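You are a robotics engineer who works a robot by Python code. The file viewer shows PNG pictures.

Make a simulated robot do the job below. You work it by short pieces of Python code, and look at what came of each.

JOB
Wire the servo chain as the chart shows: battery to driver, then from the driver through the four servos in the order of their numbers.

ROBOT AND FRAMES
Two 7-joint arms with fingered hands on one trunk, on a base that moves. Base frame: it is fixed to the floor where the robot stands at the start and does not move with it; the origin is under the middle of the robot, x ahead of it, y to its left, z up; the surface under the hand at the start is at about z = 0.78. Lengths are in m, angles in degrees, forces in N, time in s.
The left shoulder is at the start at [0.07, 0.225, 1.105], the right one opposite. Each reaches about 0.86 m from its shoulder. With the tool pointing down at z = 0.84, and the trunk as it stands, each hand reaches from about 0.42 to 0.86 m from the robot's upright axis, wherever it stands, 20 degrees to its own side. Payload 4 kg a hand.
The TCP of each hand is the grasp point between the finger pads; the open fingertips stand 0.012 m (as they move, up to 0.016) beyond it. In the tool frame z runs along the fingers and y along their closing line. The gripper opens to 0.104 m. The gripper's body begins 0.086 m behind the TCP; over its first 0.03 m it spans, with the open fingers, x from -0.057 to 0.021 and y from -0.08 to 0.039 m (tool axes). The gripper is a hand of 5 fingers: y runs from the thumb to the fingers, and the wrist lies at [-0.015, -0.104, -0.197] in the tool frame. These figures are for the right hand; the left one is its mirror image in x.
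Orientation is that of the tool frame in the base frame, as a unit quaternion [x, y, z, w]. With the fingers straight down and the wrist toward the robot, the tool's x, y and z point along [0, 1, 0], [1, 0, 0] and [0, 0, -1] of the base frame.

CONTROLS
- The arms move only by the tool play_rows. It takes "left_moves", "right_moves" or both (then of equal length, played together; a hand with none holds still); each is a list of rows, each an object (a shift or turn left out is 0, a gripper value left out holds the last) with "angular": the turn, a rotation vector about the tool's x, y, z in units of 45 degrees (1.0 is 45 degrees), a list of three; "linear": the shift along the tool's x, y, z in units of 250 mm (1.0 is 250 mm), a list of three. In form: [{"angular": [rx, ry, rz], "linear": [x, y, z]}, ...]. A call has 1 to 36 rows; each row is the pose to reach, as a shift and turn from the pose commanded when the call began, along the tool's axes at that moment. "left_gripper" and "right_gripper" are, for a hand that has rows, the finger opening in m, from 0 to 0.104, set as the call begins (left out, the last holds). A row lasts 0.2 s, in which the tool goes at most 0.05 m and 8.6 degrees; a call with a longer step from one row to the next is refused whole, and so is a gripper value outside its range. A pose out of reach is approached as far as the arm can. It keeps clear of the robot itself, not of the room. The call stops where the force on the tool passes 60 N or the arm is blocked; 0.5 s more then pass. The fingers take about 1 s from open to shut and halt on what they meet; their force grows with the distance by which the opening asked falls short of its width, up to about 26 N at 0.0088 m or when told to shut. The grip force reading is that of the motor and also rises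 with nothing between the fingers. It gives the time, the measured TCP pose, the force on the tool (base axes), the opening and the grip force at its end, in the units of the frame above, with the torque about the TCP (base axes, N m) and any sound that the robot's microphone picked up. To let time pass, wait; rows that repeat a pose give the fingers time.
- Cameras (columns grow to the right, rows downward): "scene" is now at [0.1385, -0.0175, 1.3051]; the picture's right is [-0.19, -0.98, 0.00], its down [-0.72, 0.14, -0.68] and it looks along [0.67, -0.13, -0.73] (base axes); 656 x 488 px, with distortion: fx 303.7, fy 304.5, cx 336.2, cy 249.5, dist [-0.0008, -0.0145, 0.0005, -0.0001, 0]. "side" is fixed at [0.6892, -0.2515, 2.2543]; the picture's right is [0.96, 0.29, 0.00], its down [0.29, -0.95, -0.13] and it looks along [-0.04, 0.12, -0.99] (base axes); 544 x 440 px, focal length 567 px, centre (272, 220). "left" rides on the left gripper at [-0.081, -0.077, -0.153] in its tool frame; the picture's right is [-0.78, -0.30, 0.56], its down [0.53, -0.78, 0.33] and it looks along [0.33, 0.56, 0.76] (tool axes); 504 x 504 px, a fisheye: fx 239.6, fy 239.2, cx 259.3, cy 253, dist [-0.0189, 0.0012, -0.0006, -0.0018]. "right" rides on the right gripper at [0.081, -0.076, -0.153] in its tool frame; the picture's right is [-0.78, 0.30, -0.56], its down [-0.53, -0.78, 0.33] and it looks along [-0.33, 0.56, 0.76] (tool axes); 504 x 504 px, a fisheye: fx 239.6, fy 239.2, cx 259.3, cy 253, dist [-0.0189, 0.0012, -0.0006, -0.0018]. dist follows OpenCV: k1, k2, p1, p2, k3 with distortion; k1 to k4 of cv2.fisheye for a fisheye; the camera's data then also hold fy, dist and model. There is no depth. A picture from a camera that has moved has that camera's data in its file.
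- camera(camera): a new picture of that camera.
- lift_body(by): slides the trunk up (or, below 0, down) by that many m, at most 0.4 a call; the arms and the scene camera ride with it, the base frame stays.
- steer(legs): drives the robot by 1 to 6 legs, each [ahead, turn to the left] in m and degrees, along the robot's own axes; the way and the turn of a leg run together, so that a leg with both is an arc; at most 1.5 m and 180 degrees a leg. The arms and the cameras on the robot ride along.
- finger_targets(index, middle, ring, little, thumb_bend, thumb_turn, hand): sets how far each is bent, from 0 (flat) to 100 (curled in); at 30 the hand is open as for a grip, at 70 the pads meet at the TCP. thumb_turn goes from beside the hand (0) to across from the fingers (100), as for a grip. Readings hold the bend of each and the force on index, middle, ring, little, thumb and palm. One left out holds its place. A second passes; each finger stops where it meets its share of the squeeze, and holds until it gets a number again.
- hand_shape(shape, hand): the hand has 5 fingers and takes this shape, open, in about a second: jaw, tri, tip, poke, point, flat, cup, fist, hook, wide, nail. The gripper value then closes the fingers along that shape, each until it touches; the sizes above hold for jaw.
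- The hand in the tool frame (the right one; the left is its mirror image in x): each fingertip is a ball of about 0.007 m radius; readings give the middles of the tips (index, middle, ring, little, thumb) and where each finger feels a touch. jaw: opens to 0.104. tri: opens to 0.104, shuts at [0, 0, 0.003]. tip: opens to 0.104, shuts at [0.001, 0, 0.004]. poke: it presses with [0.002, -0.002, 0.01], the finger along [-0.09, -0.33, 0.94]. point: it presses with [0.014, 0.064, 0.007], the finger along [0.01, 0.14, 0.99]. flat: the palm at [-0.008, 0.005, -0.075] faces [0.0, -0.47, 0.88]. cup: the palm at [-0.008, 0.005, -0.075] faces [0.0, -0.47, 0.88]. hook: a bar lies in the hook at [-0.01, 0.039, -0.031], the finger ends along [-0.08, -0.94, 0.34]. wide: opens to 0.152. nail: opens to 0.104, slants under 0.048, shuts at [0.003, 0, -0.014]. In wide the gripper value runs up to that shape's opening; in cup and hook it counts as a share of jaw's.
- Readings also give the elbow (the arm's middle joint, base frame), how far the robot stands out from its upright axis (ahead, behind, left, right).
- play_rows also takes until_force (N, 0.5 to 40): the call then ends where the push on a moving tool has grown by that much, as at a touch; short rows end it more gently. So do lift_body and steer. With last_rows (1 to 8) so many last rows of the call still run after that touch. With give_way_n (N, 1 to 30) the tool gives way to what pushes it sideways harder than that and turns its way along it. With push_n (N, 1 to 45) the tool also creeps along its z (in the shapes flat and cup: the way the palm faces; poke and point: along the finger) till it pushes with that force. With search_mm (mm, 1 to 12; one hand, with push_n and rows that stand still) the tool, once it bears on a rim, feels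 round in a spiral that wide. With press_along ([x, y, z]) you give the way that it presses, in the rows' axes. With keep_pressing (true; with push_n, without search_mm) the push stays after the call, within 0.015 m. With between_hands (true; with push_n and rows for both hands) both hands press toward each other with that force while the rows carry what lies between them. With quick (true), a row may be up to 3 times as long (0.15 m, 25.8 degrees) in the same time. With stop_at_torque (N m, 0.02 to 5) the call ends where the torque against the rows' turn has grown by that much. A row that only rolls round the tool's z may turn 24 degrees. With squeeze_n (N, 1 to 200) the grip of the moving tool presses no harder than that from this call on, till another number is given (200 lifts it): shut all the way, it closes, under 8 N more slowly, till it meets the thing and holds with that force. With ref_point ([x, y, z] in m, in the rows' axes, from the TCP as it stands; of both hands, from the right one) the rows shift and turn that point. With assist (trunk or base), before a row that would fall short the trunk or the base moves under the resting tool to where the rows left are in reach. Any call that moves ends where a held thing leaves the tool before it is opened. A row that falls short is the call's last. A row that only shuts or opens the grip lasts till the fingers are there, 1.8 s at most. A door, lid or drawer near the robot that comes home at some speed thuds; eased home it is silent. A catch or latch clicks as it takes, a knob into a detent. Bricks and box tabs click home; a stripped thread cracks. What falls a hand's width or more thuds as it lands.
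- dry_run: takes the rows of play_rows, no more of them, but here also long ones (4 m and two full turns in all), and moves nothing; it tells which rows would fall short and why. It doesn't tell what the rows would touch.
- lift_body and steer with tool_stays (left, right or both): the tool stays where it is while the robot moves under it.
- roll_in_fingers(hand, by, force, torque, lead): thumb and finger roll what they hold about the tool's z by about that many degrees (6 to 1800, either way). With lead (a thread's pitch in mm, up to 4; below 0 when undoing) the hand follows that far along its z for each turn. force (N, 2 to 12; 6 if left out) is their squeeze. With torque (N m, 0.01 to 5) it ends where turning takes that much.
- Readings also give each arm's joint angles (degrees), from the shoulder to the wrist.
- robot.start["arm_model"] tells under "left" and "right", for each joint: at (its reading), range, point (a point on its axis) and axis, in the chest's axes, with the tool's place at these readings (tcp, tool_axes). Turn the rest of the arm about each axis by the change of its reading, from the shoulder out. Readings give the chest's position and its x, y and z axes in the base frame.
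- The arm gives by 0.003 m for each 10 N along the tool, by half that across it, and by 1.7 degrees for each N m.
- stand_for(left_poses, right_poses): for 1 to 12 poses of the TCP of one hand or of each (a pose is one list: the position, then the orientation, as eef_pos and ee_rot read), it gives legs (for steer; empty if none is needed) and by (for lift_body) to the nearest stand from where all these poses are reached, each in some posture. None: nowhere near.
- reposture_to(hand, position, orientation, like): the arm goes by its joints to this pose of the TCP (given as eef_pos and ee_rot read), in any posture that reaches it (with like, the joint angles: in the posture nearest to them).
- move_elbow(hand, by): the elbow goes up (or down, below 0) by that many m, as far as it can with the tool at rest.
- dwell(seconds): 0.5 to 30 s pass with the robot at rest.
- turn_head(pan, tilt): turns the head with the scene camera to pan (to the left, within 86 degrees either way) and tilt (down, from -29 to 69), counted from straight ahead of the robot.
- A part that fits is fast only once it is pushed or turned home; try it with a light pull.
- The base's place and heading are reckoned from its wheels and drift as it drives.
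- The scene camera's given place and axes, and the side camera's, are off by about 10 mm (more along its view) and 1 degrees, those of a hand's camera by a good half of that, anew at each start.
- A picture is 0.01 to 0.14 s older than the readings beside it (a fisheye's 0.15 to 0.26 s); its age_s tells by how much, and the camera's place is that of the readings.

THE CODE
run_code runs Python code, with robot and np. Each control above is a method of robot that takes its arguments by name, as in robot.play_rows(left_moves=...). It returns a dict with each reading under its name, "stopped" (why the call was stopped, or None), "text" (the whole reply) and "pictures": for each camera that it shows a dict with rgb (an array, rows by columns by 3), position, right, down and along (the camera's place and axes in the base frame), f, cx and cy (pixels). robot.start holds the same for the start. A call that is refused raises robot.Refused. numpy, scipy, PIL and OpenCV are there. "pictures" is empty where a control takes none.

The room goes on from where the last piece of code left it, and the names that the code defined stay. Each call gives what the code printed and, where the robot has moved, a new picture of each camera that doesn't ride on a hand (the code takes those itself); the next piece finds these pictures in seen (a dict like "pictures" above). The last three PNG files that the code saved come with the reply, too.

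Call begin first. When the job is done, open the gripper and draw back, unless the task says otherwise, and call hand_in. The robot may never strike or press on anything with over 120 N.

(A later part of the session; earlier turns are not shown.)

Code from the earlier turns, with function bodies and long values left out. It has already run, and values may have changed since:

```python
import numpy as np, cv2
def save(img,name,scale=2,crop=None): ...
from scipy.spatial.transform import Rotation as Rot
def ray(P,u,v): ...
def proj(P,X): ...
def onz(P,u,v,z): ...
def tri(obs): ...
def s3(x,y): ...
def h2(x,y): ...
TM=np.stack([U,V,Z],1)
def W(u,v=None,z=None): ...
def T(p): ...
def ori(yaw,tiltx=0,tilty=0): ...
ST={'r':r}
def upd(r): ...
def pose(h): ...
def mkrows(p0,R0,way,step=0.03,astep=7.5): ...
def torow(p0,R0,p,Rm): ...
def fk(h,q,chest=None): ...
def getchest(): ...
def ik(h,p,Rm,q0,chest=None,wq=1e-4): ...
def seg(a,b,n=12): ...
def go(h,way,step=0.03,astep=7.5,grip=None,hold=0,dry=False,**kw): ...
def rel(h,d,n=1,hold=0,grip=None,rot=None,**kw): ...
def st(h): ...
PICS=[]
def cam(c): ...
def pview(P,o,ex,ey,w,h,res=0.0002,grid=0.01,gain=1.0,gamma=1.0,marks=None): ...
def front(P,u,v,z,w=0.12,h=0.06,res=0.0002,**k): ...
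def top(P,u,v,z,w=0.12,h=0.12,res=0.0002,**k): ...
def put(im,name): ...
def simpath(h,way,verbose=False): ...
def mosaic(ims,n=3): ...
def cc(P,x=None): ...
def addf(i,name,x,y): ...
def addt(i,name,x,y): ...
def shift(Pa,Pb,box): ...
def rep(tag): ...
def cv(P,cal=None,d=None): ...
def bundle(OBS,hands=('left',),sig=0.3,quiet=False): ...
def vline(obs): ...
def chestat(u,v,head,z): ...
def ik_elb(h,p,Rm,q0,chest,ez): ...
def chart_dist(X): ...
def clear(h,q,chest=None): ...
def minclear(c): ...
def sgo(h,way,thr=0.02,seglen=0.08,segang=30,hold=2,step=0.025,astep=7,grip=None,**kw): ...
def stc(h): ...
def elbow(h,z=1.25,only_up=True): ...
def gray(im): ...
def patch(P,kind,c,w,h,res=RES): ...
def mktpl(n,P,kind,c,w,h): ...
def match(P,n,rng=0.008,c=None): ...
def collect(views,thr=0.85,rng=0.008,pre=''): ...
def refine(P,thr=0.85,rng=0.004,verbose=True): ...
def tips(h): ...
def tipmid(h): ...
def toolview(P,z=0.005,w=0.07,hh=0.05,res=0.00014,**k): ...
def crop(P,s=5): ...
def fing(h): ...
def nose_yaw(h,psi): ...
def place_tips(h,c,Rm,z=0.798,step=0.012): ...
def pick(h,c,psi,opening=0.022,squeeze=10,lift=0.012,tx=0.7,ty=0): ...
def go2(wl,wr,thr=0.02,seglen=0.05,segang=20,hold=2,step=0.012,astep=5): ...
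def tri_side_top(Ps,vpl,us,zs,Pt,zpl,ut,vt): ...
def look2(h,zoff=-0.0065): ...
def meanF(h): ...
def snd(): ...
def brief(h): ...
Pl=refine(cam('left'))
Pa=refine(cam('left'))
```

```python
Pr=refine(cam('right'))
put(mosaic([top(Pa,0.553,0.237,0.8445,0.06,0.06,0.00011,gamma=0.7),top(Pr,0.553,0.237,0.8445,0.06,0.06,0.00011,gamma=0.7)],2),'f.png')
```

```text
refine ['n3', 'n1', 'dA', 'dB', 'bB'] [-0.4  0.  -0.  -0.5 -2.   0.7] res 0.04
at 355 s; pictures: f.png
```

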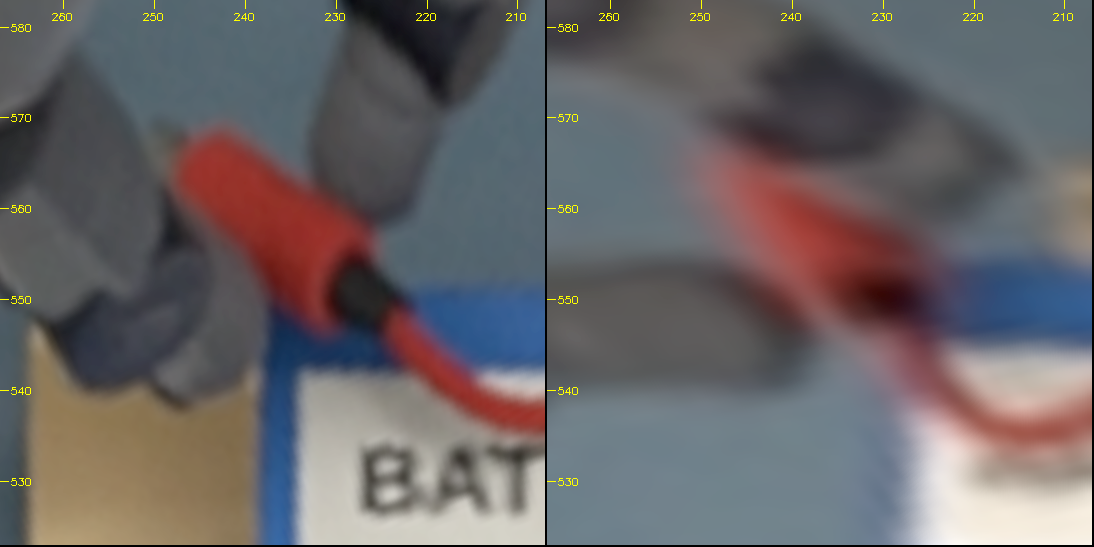

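```python
r=rel('left',[0.0015,-0.0003,-0.0046],n=3,hold=3); brief('left'); print(tips('left'))
Pa=refine(cam('left'))
r=upd(robot.play_rows(left_moves=[{}]*8,left_gripper=0.0,squeeze_n=10)); brief('left'); fing('left')
Pb=refine(cam('left'))
r=rel('left',[0,0,0.008],n=3,hold=3); brief('left'); fing('left')
Pc=refine(cam('left'))
put(mosaic([crop(P,4) for P in (Pa,Pb,Pc)],3),'f.png')
```

```text
[0.5563 0.2345 0.8402] F [0.34 1.06 0.15] sep 27.1 tipz 4.0 2.2 ff [0.2, 0.0, 0.0, 0.1, 1.1, 0.0] touch [None, [-3.9, -9.5, 3.0]] 
(array([0.5648, 0.2246, 0.8363]), array([0.5464, 0.2445, 0.8379]))
refine ['dA', 'dB', 'bA', 'bB'] [-0.4  1.6 -0.8  0.  -0.2  0.5] res 0.08
[0.5587 0.2374 0.839 ] F [2.72 3.02 0.32] sep 14.1 tipz 3.5 2.3 ff [7.0, 0.1, 0.1, 0.1, 7.6, 0.0] touch [[-3.4, 2.1, 3.6], [-1.3, -5.7, 2.0]] 
  tips [-0.0011, 0.0051, 0.0035] [0.001, -0.009, 0.0023] forces [7.0, 0.1, 0.1, 0.1, 7.6, 0.0] bend [70.0, 100.0, 100.0, 100.0, 68.0, 100.0] w 0.0021 gf 10.7 touch [[-0.0034, 0.0021, 0.0036], None, None, None, [-0.0013, -0.0057, 0.002]]
refine ['dA', 'dB', 'bA', 'bB'] [ 0.2  0.4  0.1 -0.3  1.6  1.6] res 0.14
[0.556  0.2344 0.8496] F [2.21 2.01 1.06] sep 9.4 tipz 2.9 3.3 ff [1.5, 0.0, 0.1, 0.0, 0.0, 0.0] touch [[-1.7, 5.3, -12.3], None] 
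  tips [-0.002, 0.0027, 0.0029] [0.0001, -0.0067, 0.0033] forces [1.5, 0.0, 0.1, 0.0, 0.0, 0.0] bend [71.0, 100.0, 100.0, 100.0, 68.0, 100.0] w 0.0006 gf 10.4 touch [[-0.0017, 0.0053, -0.0123], None, None, None, None]
refine ['dA', 'dB', 'bA', 'bB'] [-0.1  0.6 -0.8  0.3  0.9  1.6] res 0.09
at 361 s; pictures: scene, side, f.png
```

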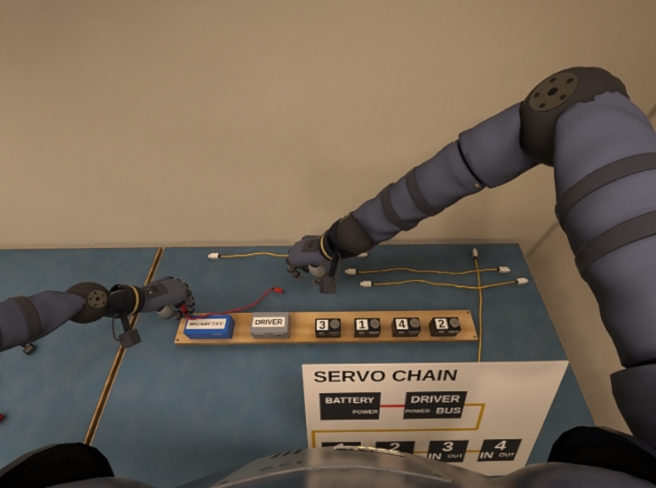

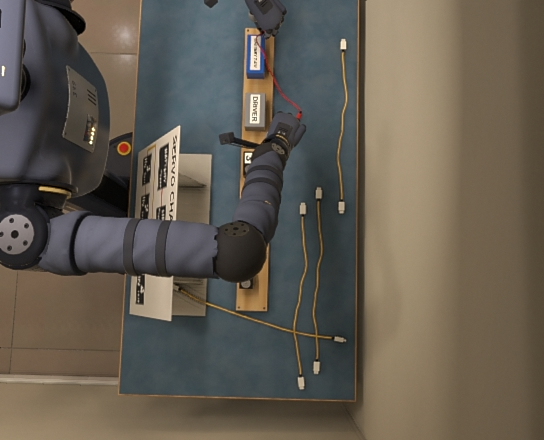

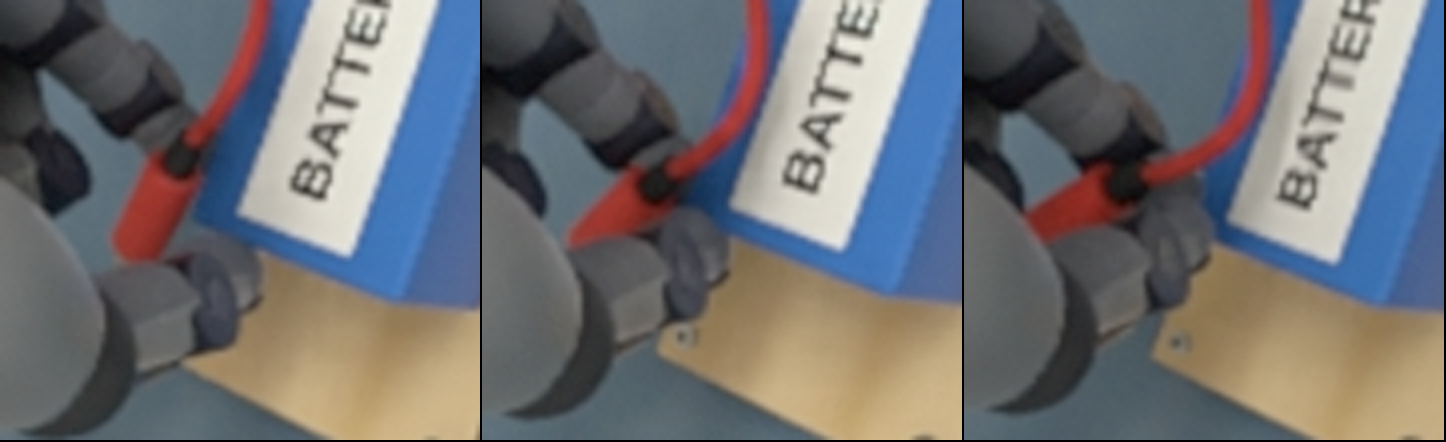

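```python
r=rel('left',[0.002,0.002,0.012],n=4,hold=3); brief('left'); fing('left')
sgo('right',(W(0.615,0.07,0.885),ori(90,-20,0)),hold=3); stc('right')
Pl=refine(cam('left')); Pr=refine(cam('right')); m=tipmid('left'); print(m)
put(mosaic([crop(Pl,5),pview(Pr,m+[0,0,0.005],(-1,0,0),(0,0,-1),0.07,0.06,0.00011,gamma=0.6)],2),'f.png')
```

```text
[0.5574 0.2361 0.8619] F [-0.31 -0.37 -0.19] sep 9.4 tipz 2.9 3.3 ff [0.3, 0.0, 0.0, 0.1, 0.0, 0.0] touch [[-1.3, 4.0, -13.5], None] 
  tips [-0.002, 0.0027, 0.0029] [0.0001, -0.0067, 0.0033] forces [0.3, 0.0, 0.0, 0.1, 0.0, 0.0] bend [71.0, 99.0, 100.0, 100.0, 69.0, 100.0] w 0.0014 gf 4.3 touch [[-0.0013, 0.004, -0.0135], None, None, None, None]
right t 365.3 uvz [0.6152 0.0705 0.8862] yaw 89.8 zax [ 0.001  0.34  -0.94 ] F [0.2 0.7 0.7] w 0.0241 gf 0.0 q [74.0, -3.0, -129.0, 58.0, 19.0, 20.0, 62.0] elb [ 0.518 -0.307  1.236]
    {'up': (0.162, 0.254), 'fore': (0.163, 0.15), 'wrist': (0.2, 0.147), 'cam': (0.126, 0.258)}
refine ['n3', 'dA', 'dB', 'bA', 'bB'] [ 0.2  0.6  0.7 -1.4  1.   1.3] res 0.15
refine ['dA', 'dB', 'bA', 'bB'] [-0.7 -0.3  0.5 -2.4 -3.   0.6] res 0.11
[0.5556 0.2371 0.8593]
at 365 s; pictures: scene, side, f.png
```

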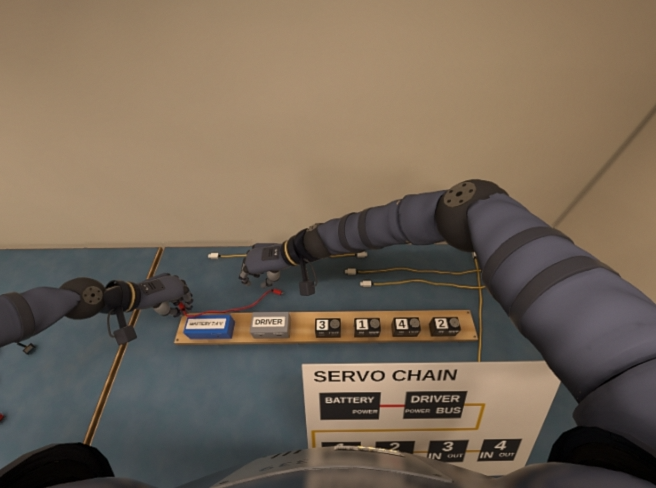

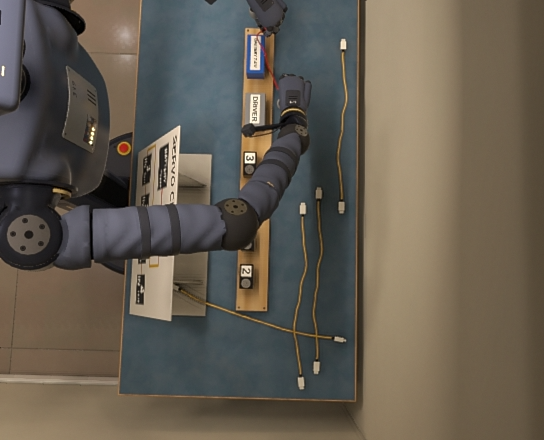

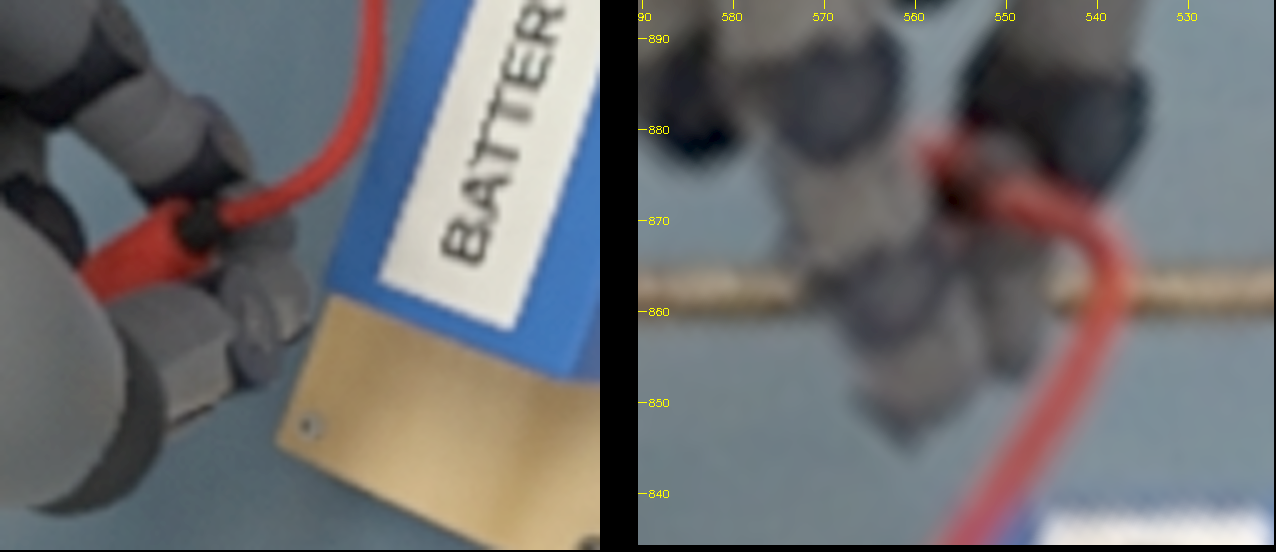

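```python
sgo('right',(W(0.61,-0.03,0.92),ori(80)))
sgo('left',[(W(0.58,0.245,0.865),None),(W(0.64,0.27,0.85),ori(-25)),(W(0.65,0.28,0.803),ori(-20))],step=0.008,astep=4)
rel('left',[0,0,-0.012],n=8,until_force=1.5); st('left')
rel('left',[0,0,0.002],n=1,hold=1)
for g in (0.008,0.014,0.026): upd(robot.play_rows(left_moves=[{}]*3,left_gripper=g))
rel('left',[0,0,0.025],n=4,hold=3)
Pl=refine(cam('left'))
put(top(Pl,0.65,0.26,0.785,0.10,0.08,0.00014),'t.png')
```

```text
STOPPED: stopped in row 8 (left hand): the force on the tool changed by as much as was asked; the commanded pose now lies on the row's line, as far along as the tool got
left t 375.5 uvz [0.6493 0.2797 0.7925] yaw -20.1 zax [ 0.002  0.001 -1.   ] F [0.5 0.5 1.3] w 0.0009 gf 5.3 q [52.0, 57.0, -100.0, 69.0, 99.0, -7.0, -19.0] elb [0.346 0.372 1.212]
refine ['bA'] [-2.2  0.7  0.6 -0.4 -3.   2.3] res 0.04
at 386 s; pictures: scene, side, t.png
```

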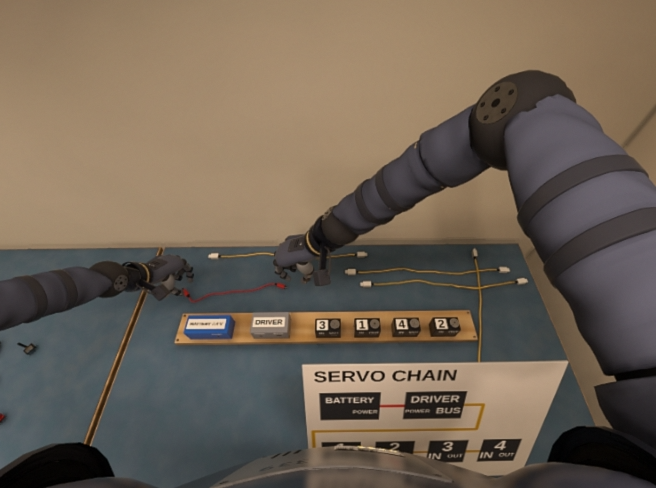

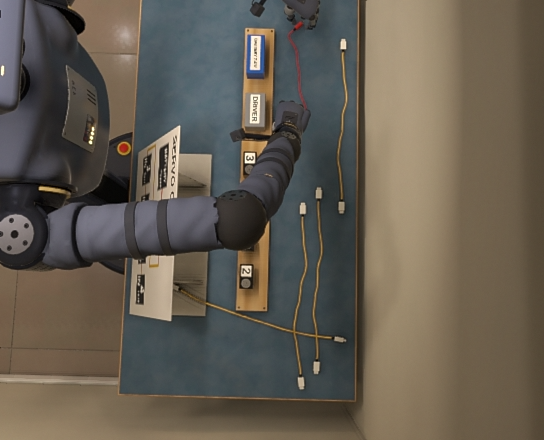

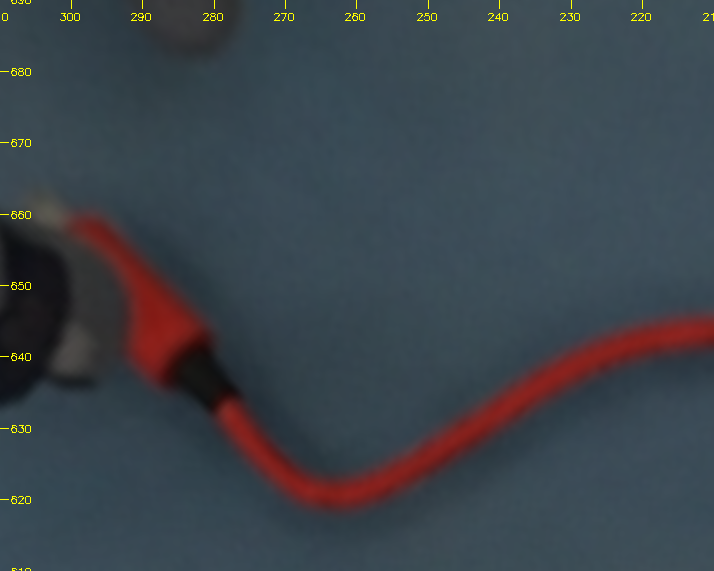

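```python
from scipy.optimize import minimize
ZT=0.7798
def box(a0,a1,w,hh): return np.array([[a,b,c] for a in (a0,a1) for b in (-w/2,w/2) for c in (-hh/2,hh/2)])
def cyl(a0,a1,d,n=16): return np.array([[a,d/2*np.cos(t),d/2*np.sin(t)] for a in (a0,a1) for t in np.linspace(0,2*np.pi,n,endpoint=False)])
MOD={'red':[cyl(-0.011,0.011,0.011)],'white':[box(-0.011,0.011,0.014,0.008),box(0.011,0.018,0.010,0.0045)]}
def plugR(psi,pitch=0,roll=0): return Rot.from_euler('ZYX',[psi,-pitch,roll],degrees=True).as_matrix()
def softmask(rgb,kind):
    a=rgb.astype(np.float32)
    if kind=='red':
        m=(a[...,0]-a[...,1]+12); 
    else: m=a[...,0]
    return m
def silh(P,parts,c,Rm,x0,y0,w,h,ss=6):
    im=np.zeros((h*ss,w*ss),np.uint8)
    for X in parts:
        uv=proj(P,(np.array(c)+X@Rm.T)@TM.T); q=((uv-[x0,y0]+0.5)*ss-0.5)
        cv2.fillConvexPoly(im,cv2.convexHull(np.round(q*16).astype(np.int32)),255,cv2.LINE_8,4)
    return cv2.resize(im,(w,h),interpolation=cv2.INTER_AREA).astype(np.float32)/255
def overlay(P,parts,c,Rm,s=10,r=24,gamma=0.7):
    cx,cy=proj(P,W(c))[0]; x0,y0=int(max(0,cx-r)),int(max(0,cy-r))
    a=cv2.resize(P['rgb'][y0:y0+2*r,x0:x0+2*r],None,fx=s,fy=s,interpolation=cv2.INTER_CUBIC); a=np.clip(255*(a/255.)**gamma,0,255).astype(np.uint8).copy()
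    for X in parts:
        q=(proj(P,(np.array(c)+X@Rm.T)@TM.T)-[x0,y0]+0.5)*s-0.5
        cv2.polylines(a,[cv2.convexHull(np.round(q*16).astype(np.int32))],True,(0,255,0),1,cv2.LINE_AA,4)
    return a
def findplug(P,kind,c0,psi0,z=None,roll=0,show=True):
    if z is None: z=ZT+(0.0055 if kind=='red' else (0.004 if roll==0 else 0.007))
    cx,cy=proj(P,W(c0[0],c0[1],z))[0]; r=34; x0,y0=int(max(0,cx-r)),int(max(0,cy-r))
    m=softmask(P['rgb'][y0:y0+2*r,x0:x0+2*r],kind); h,w=m.shape
    bg=np.median(m); fg=np.percentile(m,98.5); m=np.clip((m-bg)/(fg-bg)*1.25,0,1)
    parts=MOD[kind]
    def cost(x):
        s=cv2.GaussianBlur(silh(P,parts,(x[0]/1000,x[1]/1000,z),plugR(x[2],0,roll),x0,y0,w,h),(0,0),0.6); return ((s-m)**2).sum()
    best=min(([c0[0]*1000+a,c0[1]*1000+b,psi0+p] for a in (-8,-4,0,4,8) for b in (-8,-4,0,4,8) for p in (-20,0,20)),key=cost)
    s=minimize(cost,best,method='Nelder-Mead',options=dict(initial_simplex=np.array(best)+np.r_[np.zeros((1,3)),np.diag([2,2,8])],xatol=0.03,fatol=0.01))
    c=np.array([s.x[0]/1000,s.x[1]/1000,z]); psi=s.x[2]
    print('plug',c,'psi %.1f'%psi)
    if show: put(overlay(P,parts,c,plugR(psi,0,roll)),'fit.png')
    return c,psi
sgo('left',(W(0.668,0.305,0.835),ori(-45)),hold=3)
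Pl=refine(cam('left')); c,psi=findplug(Pl,'red',(0.6485,0.292),43)
```

```text
refine ['bA', 'bB'] [-0.4  1.2  1.7 -1.4 -3.6  3.7] res 0.08
plug [0.6459 0.2917 0.7853] psi 44.0
at 388 s; pictures: scene, side, fit.png
```

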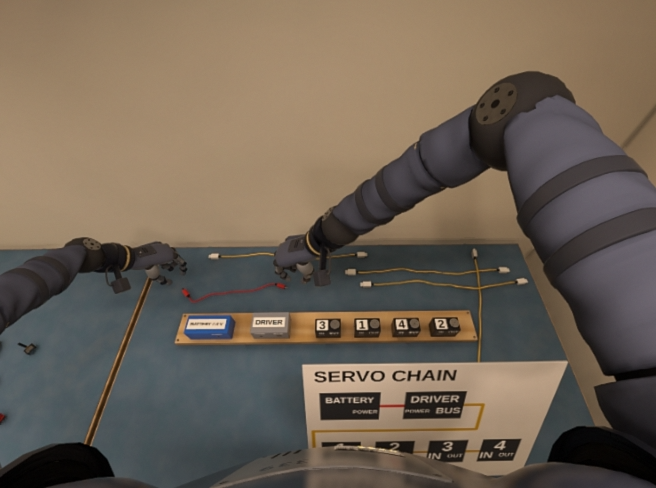

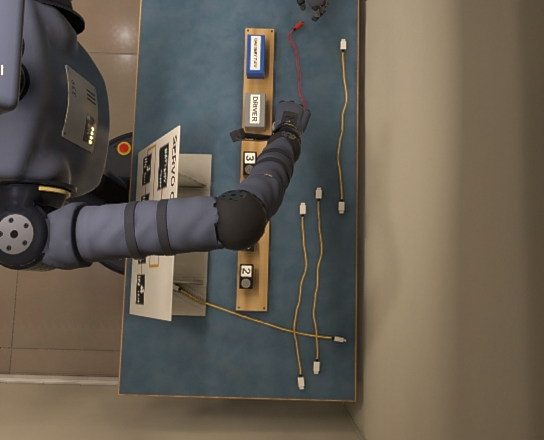

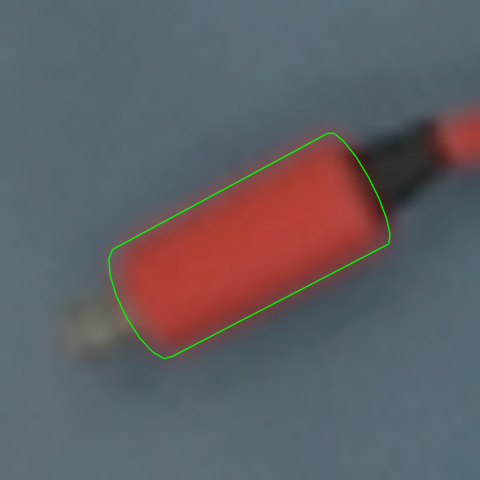

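```python
C2T={}
for h in ('left','right'):
    ts=[];Rs=[]
    for P in PICS:
        if P['name']==h and 'tcp' in P:
            Q=cc(P); A=np.stack([Q['right'],Q['down'],Q['along']],1); p,Rm=P['tcp']; ts.append(Rm.T@(Q['position']-p)); Rs.append(Rm.T@A)
    C2T[h]=(np.median(ts,0),Rot.from_matrix(np.array(Rs)).mean().as_matrix()); print(h,C2T[h][0],np.std(ts,0))
def tcpv(P):
    "tool pose (base frame) from the landmark-fixed camera"
    t,Rc=C2T[P['name']]; A=np.stack([P['right'],P['down'],P['along']],1); Rm=A@Rc.T
    return P['position']-Rm@t,Rm
def dirv(psi): return np.array([np.cos(np.radians(psi)),np.sin(np.radians(psi)),0])
PP=pick('left',c-0.001*dirv(psi),psi,squeeze=5)
print(T(tcpv(PP[-1])[0]))
```

```text
left [-0.0828 -0.0674 -0.1436] [0.001  0.0009 0.0008]
right [ 0.0881 -0.0766 -0.1509] [0.001  0.0007 0.0009]
STOPPED: stopped in row 11 (left hand): the force on the tool changed by as much as was asked; the commanded pose now lies on the row's line, as far along as the tool got
left t 393.4 uvz [0.6462 0.2913 0.7918] yaw -46.2 zax [-0.003  0.005 -1.   ] F [0. 0. 0.] w 0.0231 gf 0.0 q [40.0, 52.0, -73.0, 54.0, 126.0, -36.0, -81.0] elb [0.336 0.356 1.175]
  tips [-0.0001, 0.0179, 0.0044] [-0.0008, -0.0197, 0.0028] forces [0.1, 0.0, 0.1, 0.0, 0.0, 0.1] bend [61.0, 93.0, 95.0, 96.0, 62.0, 100.0] w 0.0231 gf 0.0 touch None
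left t 396.5 uvz [0.6464 0.2893 0.7933] yaw -46.1 zax [ 0.     0.006 -1.   ] F [ 1.8 -1.3  2.2] w 0.001 gf 4.9 q [40.0, 52.0, -72.0, 54.0, 126.0, -36.0, -81.0] elb [0.334 0.358 1.177]
  tips [-0.0007, 0.0111, 0.0048] [-0.0002, -0.0088, 0.0035] forces [9.2, 0.1, 0.1, 0.0, 6.4, 0.1] bend [65.0, 98.0, 100.0, 100.0, 69.0, 100.0] w 0.001 gf 4.9 touch [[-0.0004, 0.0086, 0.0081], None, None, None, [-0.0004, -0.004, 0.0055]]
left t 398.0 uvz [0.6452 0.2909 0.8033] yaw -46.3 zax [-0.002  0.008 -1.   ] F [0.8 1.  0.2] w 0.001 gf 4.8 q [40.0, 54.0, -73.0, 57.0, 124.0, -36.0, -78.0] elb [0.334 0.361 1.184]
  tips [-0.0007, 0.0111, 0.0048] [-0.0002, -0.0088, 0.0035] forces [6.4, 0.1, 0.0, 0.0, 6.4, 0.0] bend [65.0, 99.0, 100.0, 100.0, 69.0, 100.0] w 0.001 gf 4.8 touch [[0.0007, 0.0067, 0.0055], None, None, None, [0.0001, -0.0038, 0.0051]]
[0.6461 0.2919 0.8029]
at 398 s; pictures: scene, side, pick.png
```

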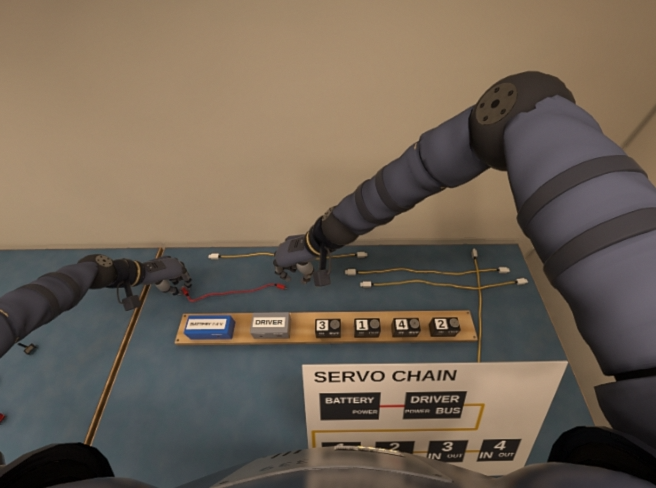

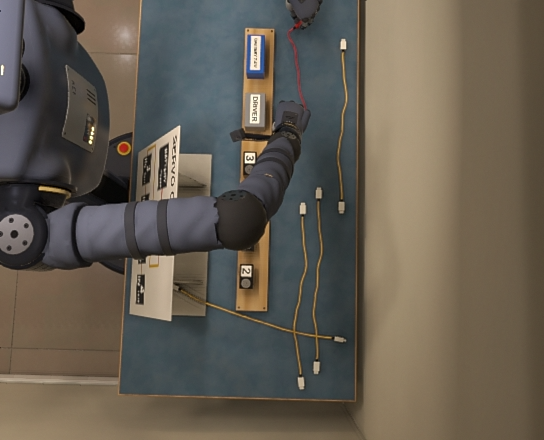

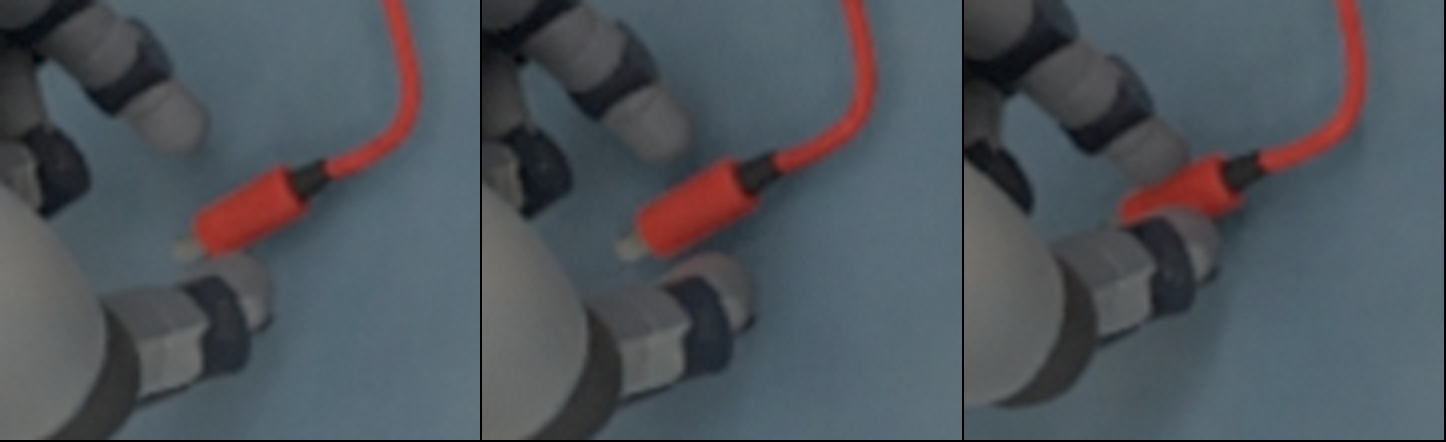

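```python
upd(robot.play_rows(left_moves=[{}]*2,squeeze_n=3.5)); brief('left')
ok=sgo('left',[(W(0.64,0.285,0.865),ori(-45)),(W(0.5525,0.236,0.860),ori(-45))],step=0.008,astep=4,hold=3); brief('left')
def inhand(P,off,dpsi=0,pitch=0,roll=0):
    "plug pose in the map from an offset (along nose, left, down) in the hand"
    p,Rm=tcpv(P); s=1 if P['name']=='left' else -1
    B=TM.T@np.stack([Rm[:,0]*s,-Rm[:,1]*s,-Rm[:,2]],1)
    return T(p)+B@np.array([off[0],off[1],-off[2]]),B@plugR(dpsi,pitch,roll)
Pl=refine(cam('left')); c,Rp=inhand(Pl,(-0.002,-0.001,0.0085)); print(c,T(tcpv(Pl)[0]),T(pose('left')[0]))
put(overlay(Pl,MOD['red'],c,Rp),'fit.png')
```

```text
[0.6452 0.2908 0.8032] F [-0.13 -0.09 -0.1 ] sep 19.0 tipz 5.2 3.7 ff [4.8, 0.0, 0.0, 0.0, 5.2, 0.0] touch [[-1.0, 4.5, 5.9], [-1.1, -5.1, 6.3]] 
[0.5554 0.2353 0.8605] F [0.14 0.   0.06] sep 19.0 tipz 5.2 3.7 ff [4.6, 0.0, 0.1, 0.0, 4.5, 0.1] touch [[-0.6, 5.5, 7.0], [0.0, -4.5, 5.5]] 
refine ['n3', 'dA', 'dB', 'bB'] [ 0.2  0.3  0.2 -2.3  0.7  1.1] res 0.07
[0.5527 0.2325 0.8517] [0.5534 0.2346 0.8602] [0.5554 0.2353 0.8605]
at 405 s; pictures: scene, side, fit.png
```

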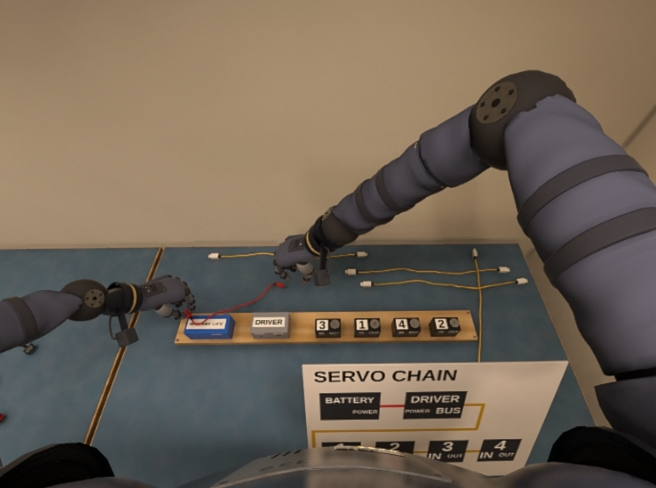

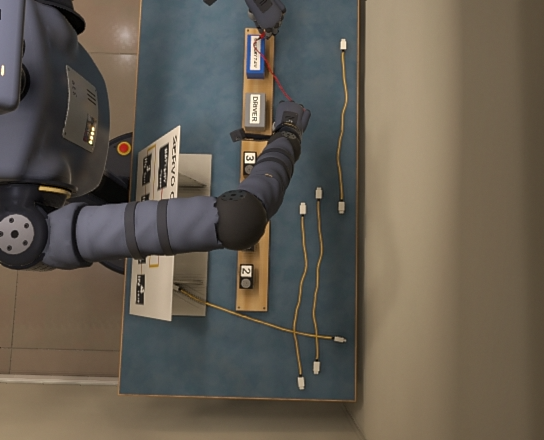

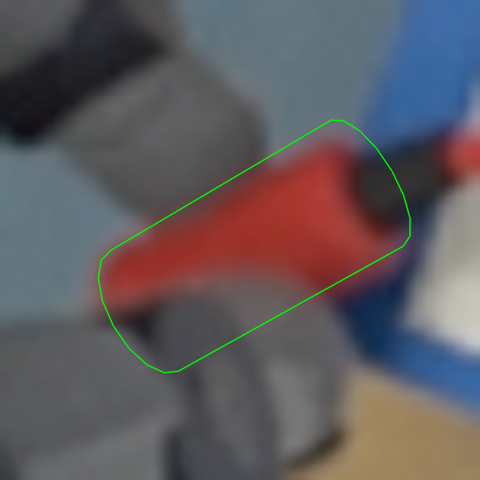

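```python
rel('left',[-0.0003,0.002,-0.004],n=2,hold=2)
for i in range(10):
    r=rel('left',[0,0,-0.0008],n=1,hold=2); brief('left')
    if r['stopped'] or meanF('left')[2]>0.9: break
Pa=refine(cam('left')); print(T(tcpv(Pa)[0]))
upd(robot.play_rows(left_moves=[{}]*4,left_gripper=0.012)); upd(robot.play_rows(left_moves=[{}]*4)); brief('left')
Pb=refine(cam('left')); print(T(tcpv(Pb)[0]))
put(mosaic([overlay(P,MOD['red'],np.array([0.5527,0.2362,0.8440]),plugR(45)) for P in (Pa,Pb)],2),'fit.png')
```

```text
[0.5532 0.2368 0.8559] F [ 0.1   0.06 -0.12] sep 19.0 tipz 5.2 3.7 ff [4.6, 0.0, 0.1, 0.1, 4.4, 0.1] touch [[-0.3, 6.5, 7.5], [0.5, -4.3, 6.7]] 
[0.5544 0.2376 0.8548] F [ 0.19  0.12 -0.32] sep 19.0 tipz 5.2 3.7 ff [4.7, 0.0, 0.1, 0.0, 4.4, 0.0] touch [[-0.3, 6.1, 7.2], [-0.8, -3.9, 5.9]] 
[0.5549 0.2367 0.8542] F [-0.23 -0.13  0.95] sep 19.0 tipz 5.2 3.7 ff [4.9, 0.0, 0.0, 0.0, 4.9, 0.0] touch [[0.4, 6.0, 7.0], [0.8, -4.3, 6.3]] 
refine ['n3', 'dA', 'dB', 'bB'] [ 0.3  0.2 -0.2  0.4  2.7  1.2] res 0.02
[0.5535 0.2382 0.8532]
[0.5548 0.2367 0.8537] F [-0.08 -0.41  0.07] sep 26.4 tipz 4.6 2.8 ff [0.0, 0.0, 0.1, 0.1, 0.1, 0.0] touch [None, None] 
refine ['dA', 'dB', 'bB'] [ 0.4  0.2 -0.3  0.3  3.   1.1] res 0.03
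[0.5534 0.2381 0.8527]
at 411 s; pictures: scene, side, fit.png
```

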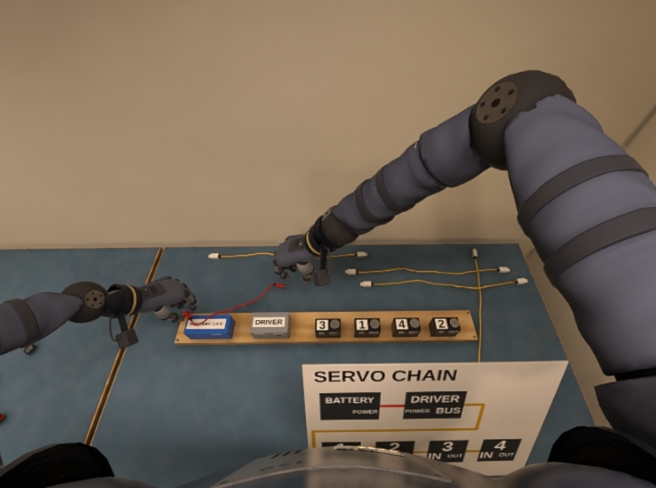

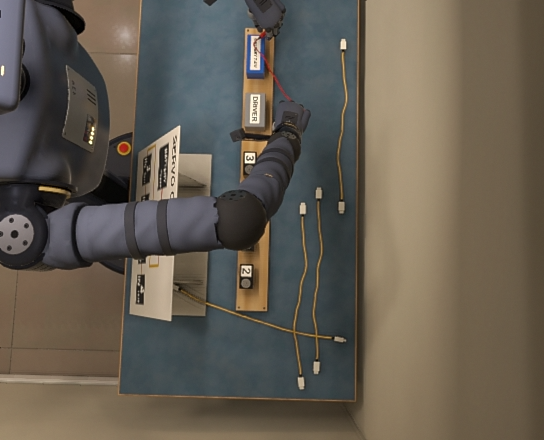

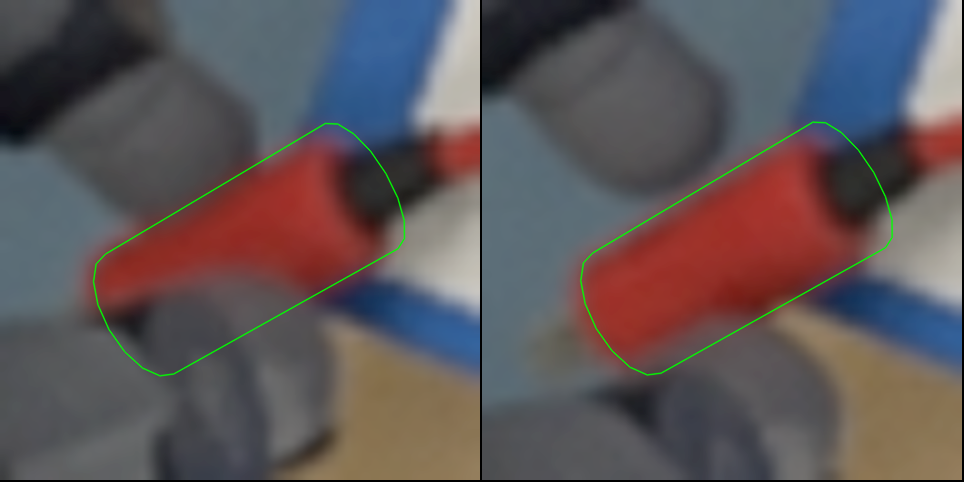

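```python
rel('left',[-0.0014,-0.0018,-0.0048],n=4,hold=3); brief('left')
Pa=refine(cam('left')); print(T(tcpv(Pa)[0]))
if abs(T(tcpv(Pa)[0])[2]-0.848)<0.0012:
    upd(robot.play_rows(left_moves=[{}]*8,left_gripper=0.0,squeeze_n=12)); brief('left'); fing('left')
    rel('left',[0,0,0.006],n=3,hold=3); brief('left'); fing('left')
Pb=refine(cam('left'))
put(mosaic([overlay(Pa,MOD['red'],np.array([0.5527,0.2362,0.8440]),plugR(45)),overlay(Pb,MOD['red'],*inhand(Pb,(0.002,0,0.004)))],2),'fit.png')
```

```text
[0.5529 0.2353 0.8496] F [-0.33 -0.17 -0.14] sep 26.4 tipz 4.6 2.8 ff [0.2, 0.0, 0.1, 0.0, 0.0, 0.0] touch [None, None] 
refine ['dA', 'dB', 'bB'] [-0.   1.9 -0.3 -1.1  0.9  1.2] res 0.08
[0.5517 0.2365 0.8484]
[0.5528 0.2358 0.8499] F [2.   0.46 2.03] sep 20.0 tipz 5.4 2.6 ff [15.8, 0.0, 0.0, 0.1, 12.6, 0.0] touch [[-0.8, 5.7, 5.9], [-1.4, -5.9, 3.3]] 
  tips [-0.001, 0.009, 0.0054] [-0.0009, -0.011, 0.0026] forces [15.8, 0.0, 0.0, 0.1, 12.6, 0.0] bend [66.0, 100.0, 100.0, 100.0, 68.0, 100.0] w 0.0024 gf 11.8 touch [[-0.0008, 0.0057, 0.0059], None, None, None, [-0.0014, -0.0059, 0.0033]]
[0.5526 0.2367 0.8545] F [0.17 0.09 0.16] sep 20.9 tipz 5.4 2.7 ff [6.1, 0.0, 0.0, 0.0, 6.1, 0.1] touch [[-0.7, 4.8, 4.1], [-0.2, -6.0, 4.1]] 
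  tips [-0.001, 0.009, 0.0054] [-0.0008, -0.0119, 0.0027] forces [6.1, 0.0, 0.0, 0.0, 6.1, 0.1] bend [66.0, 100.0, 100.0, 100.0, 67.0, 100.0] w 0.0032 gf 5.9 touch [[-0.0007, 0.0048, 0.0041], None, None, None, [-0.0002, -0.006, 0.0041]]
refine ['n3', 'dA', 'dB', 'bB'] [ 0.3  0.6 -0.3 -0.6  2.7  0.7] res 0.05
at 417 s; pictures: scene, side, fit.png
```

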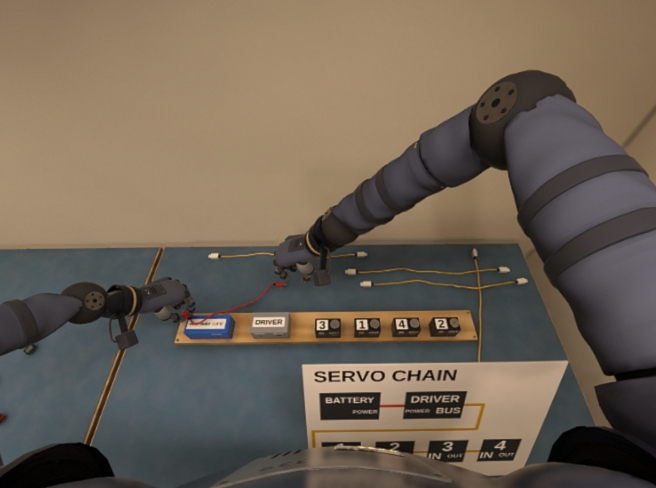

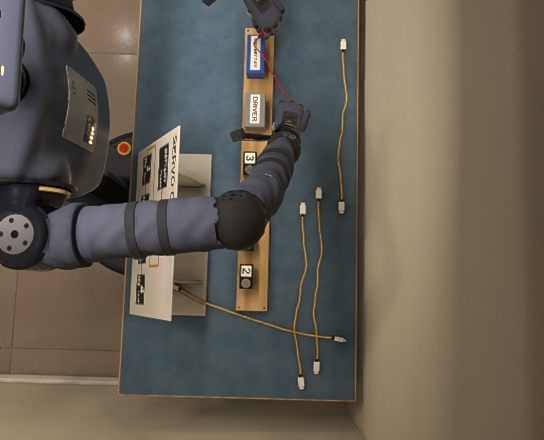

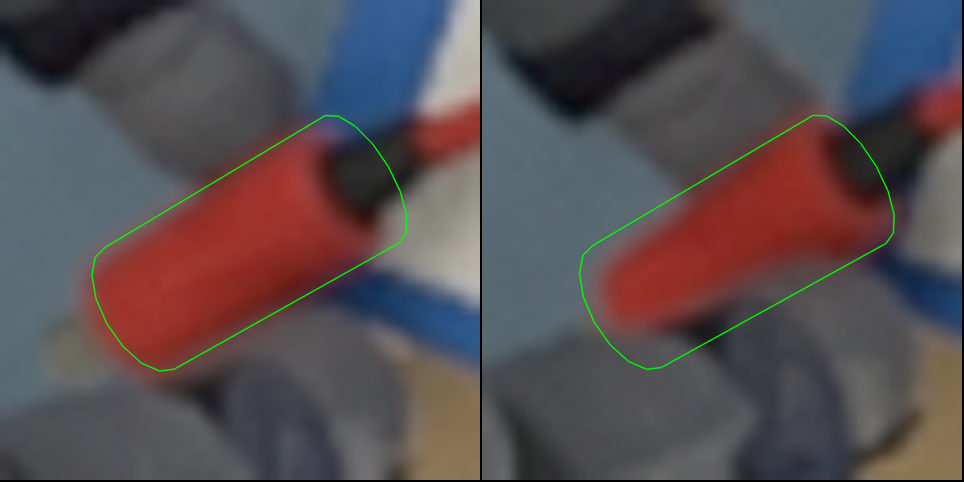

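```python
ok=sgo('left',[(W(0.555,0.225,0.885),ori(-50)),(W(0.54,0.165,0.885),ori(-80)),(W(0.485,0.15,0.865),ori(-90)),(W(0.478,0.161,0.835),ori(-90)),(W(0.481,0.161,0.8215),ori(-90))],step=0.008,astep=4,hold=3); brief('left'); stc('left')
elbow('right',1.27)
sgo('right',(W(0.545,0.05,0.865),ori(90,-25,0)),hold=3); stc('right')
MOD['redfull']=[cyl(-0.011,0.011,0.011),cyl(0.011,0.019,0.0055),cyl(-0.019,-0.011,0.0055)]
def both(h):
    o='right' if h=='left' else 'left'
    return refine(cam(h),verbose=False),refine(cam(o),verbose=False)
def show2(Ph,Po,kind,c,Rp):
    put(mosaic([overlay(Ph,MOD[kind],c,Rp,s=9,r=33,gamma=0.6),overlay(Po,MOD[kind],c,Rp,s=12,r=25,gamma=0.55)],2),'fit.png')
Pl,Pr=both('left'); c,Rp=inhand(Pl,(0.0015,0.0005,0.004)); print(c); show2(Pl,Pr,'redfull',c,Rp)
put(pview(Pr,c+[0.005,0,0.0],(-1,0,0),(0,0,-1),0.066,0.04,0.0001,gamma=0.55),'f.png')
```

```text
[0.48   0.1599 0.8237] F [ 0.15 -0.13 -0.05] sep 21.4 tipz 5.4 2.9 ff [6.0, 0.1, 0.1, 0.1, 6.2, 0.0] touch [[-1.3, 4.8, 3.6], [-0.2, -6.7, 2.9]] 
left t 424.7 uvz [0.48   0.1599 0.8237] yaw -89.6 zax [-0.003 -0.004 -1.   ] F [ 0.8 -0.2  0.2] w 0.0044 gf 6.3 q [39.0, 65.0, -84.0, 94.0, 112.0, -39.0, -89.0] elb [0.294 0.395 1.22 ]
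    {'up': (0.329, 0.476), 'fore': (0.306, 0.285), 'wrist': (0.247, 0.282), 'cam': (0.273, 0.393)}
right t 427.2 uvz [0.5435 0.0513 0.8653] yaw 90.2 zax [-0.001  0.42  -0.907] F [ 0.8  0.7 -1.2] w 0.0241 gf 0.1 q [62.0, 8.0, -116.0, 73.0, 6.0, 12.0, 56.0] elb [ 0.491 -0.374  1.178]
    {'up': (0.111, 0.278), 'fore': (0.103, 0.22), 'wrist': (0.137, 0.217), 'cam': (0.077, 0.328)}
[0.4802 0.1608 0.8188]
at 428 s; pictures: scene, side, fit.png, f.png
```

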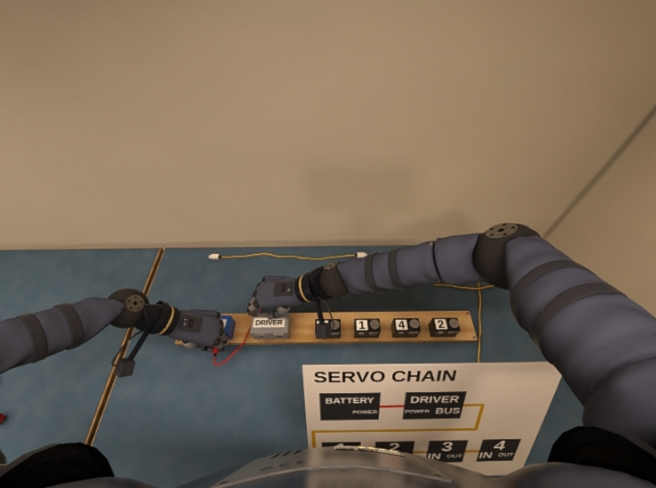

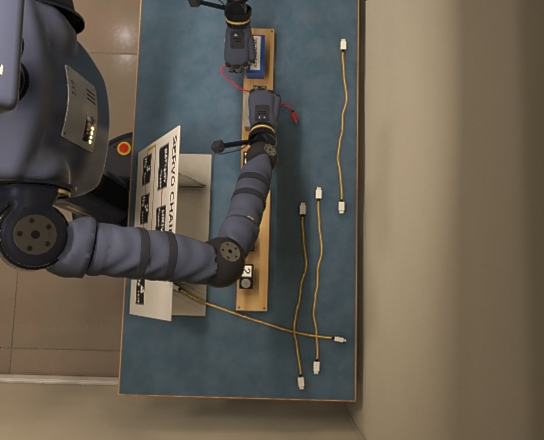

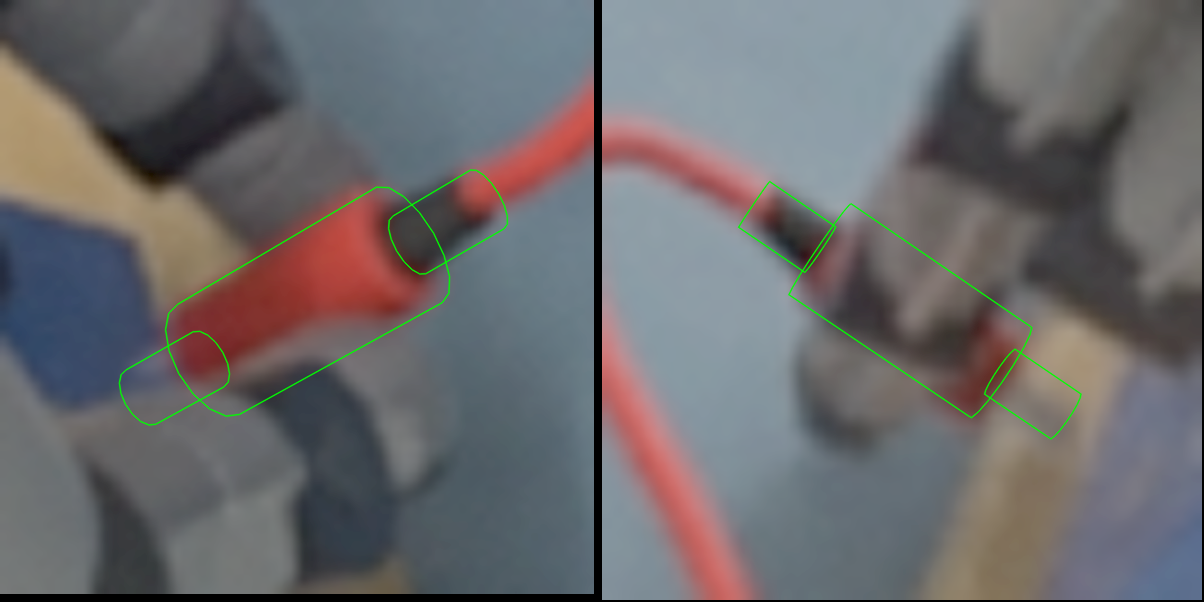

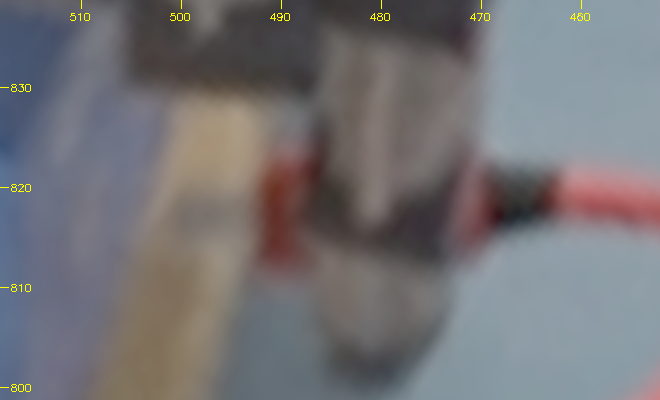

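```python
rel('left',[0.007,0.0002,-0.0015],n=3,hold=3,rot=[0,-3.2,0]); brief('left')
Pl,Pr=both('left'); c,Rp=inhand(Pl,(0.002,0.0005,0.0045),pitch=-3.5); print('plug',c,'nose',c+Rp[:,0]*0.019)
put(pview(Pr,c+[0.005,0,0.0],(-1,0,0),(0,0,-1),0.066,0.04,0.0001,gamma=0.55),'f.png'); show2(Pl,Pr,'redfull',c,Rp)
```

```text
[0.4867 0.1612 0.8218] F [-0.14 -0.33  0.21] sep 20.6 tipz 5.4 2.7 ff [6.0, 0.0, 0.0, 0.1, 6.0, 0.0] touch [[-1.2, 4.7, 3.2], [-0.9, -6.1, 3.5]] 
plug [0.4879 0.1615 0.8166] nose [0.5069 0.1617 0.8164]
at 430 s; pictures: scene, side, f.png, fit.png
```

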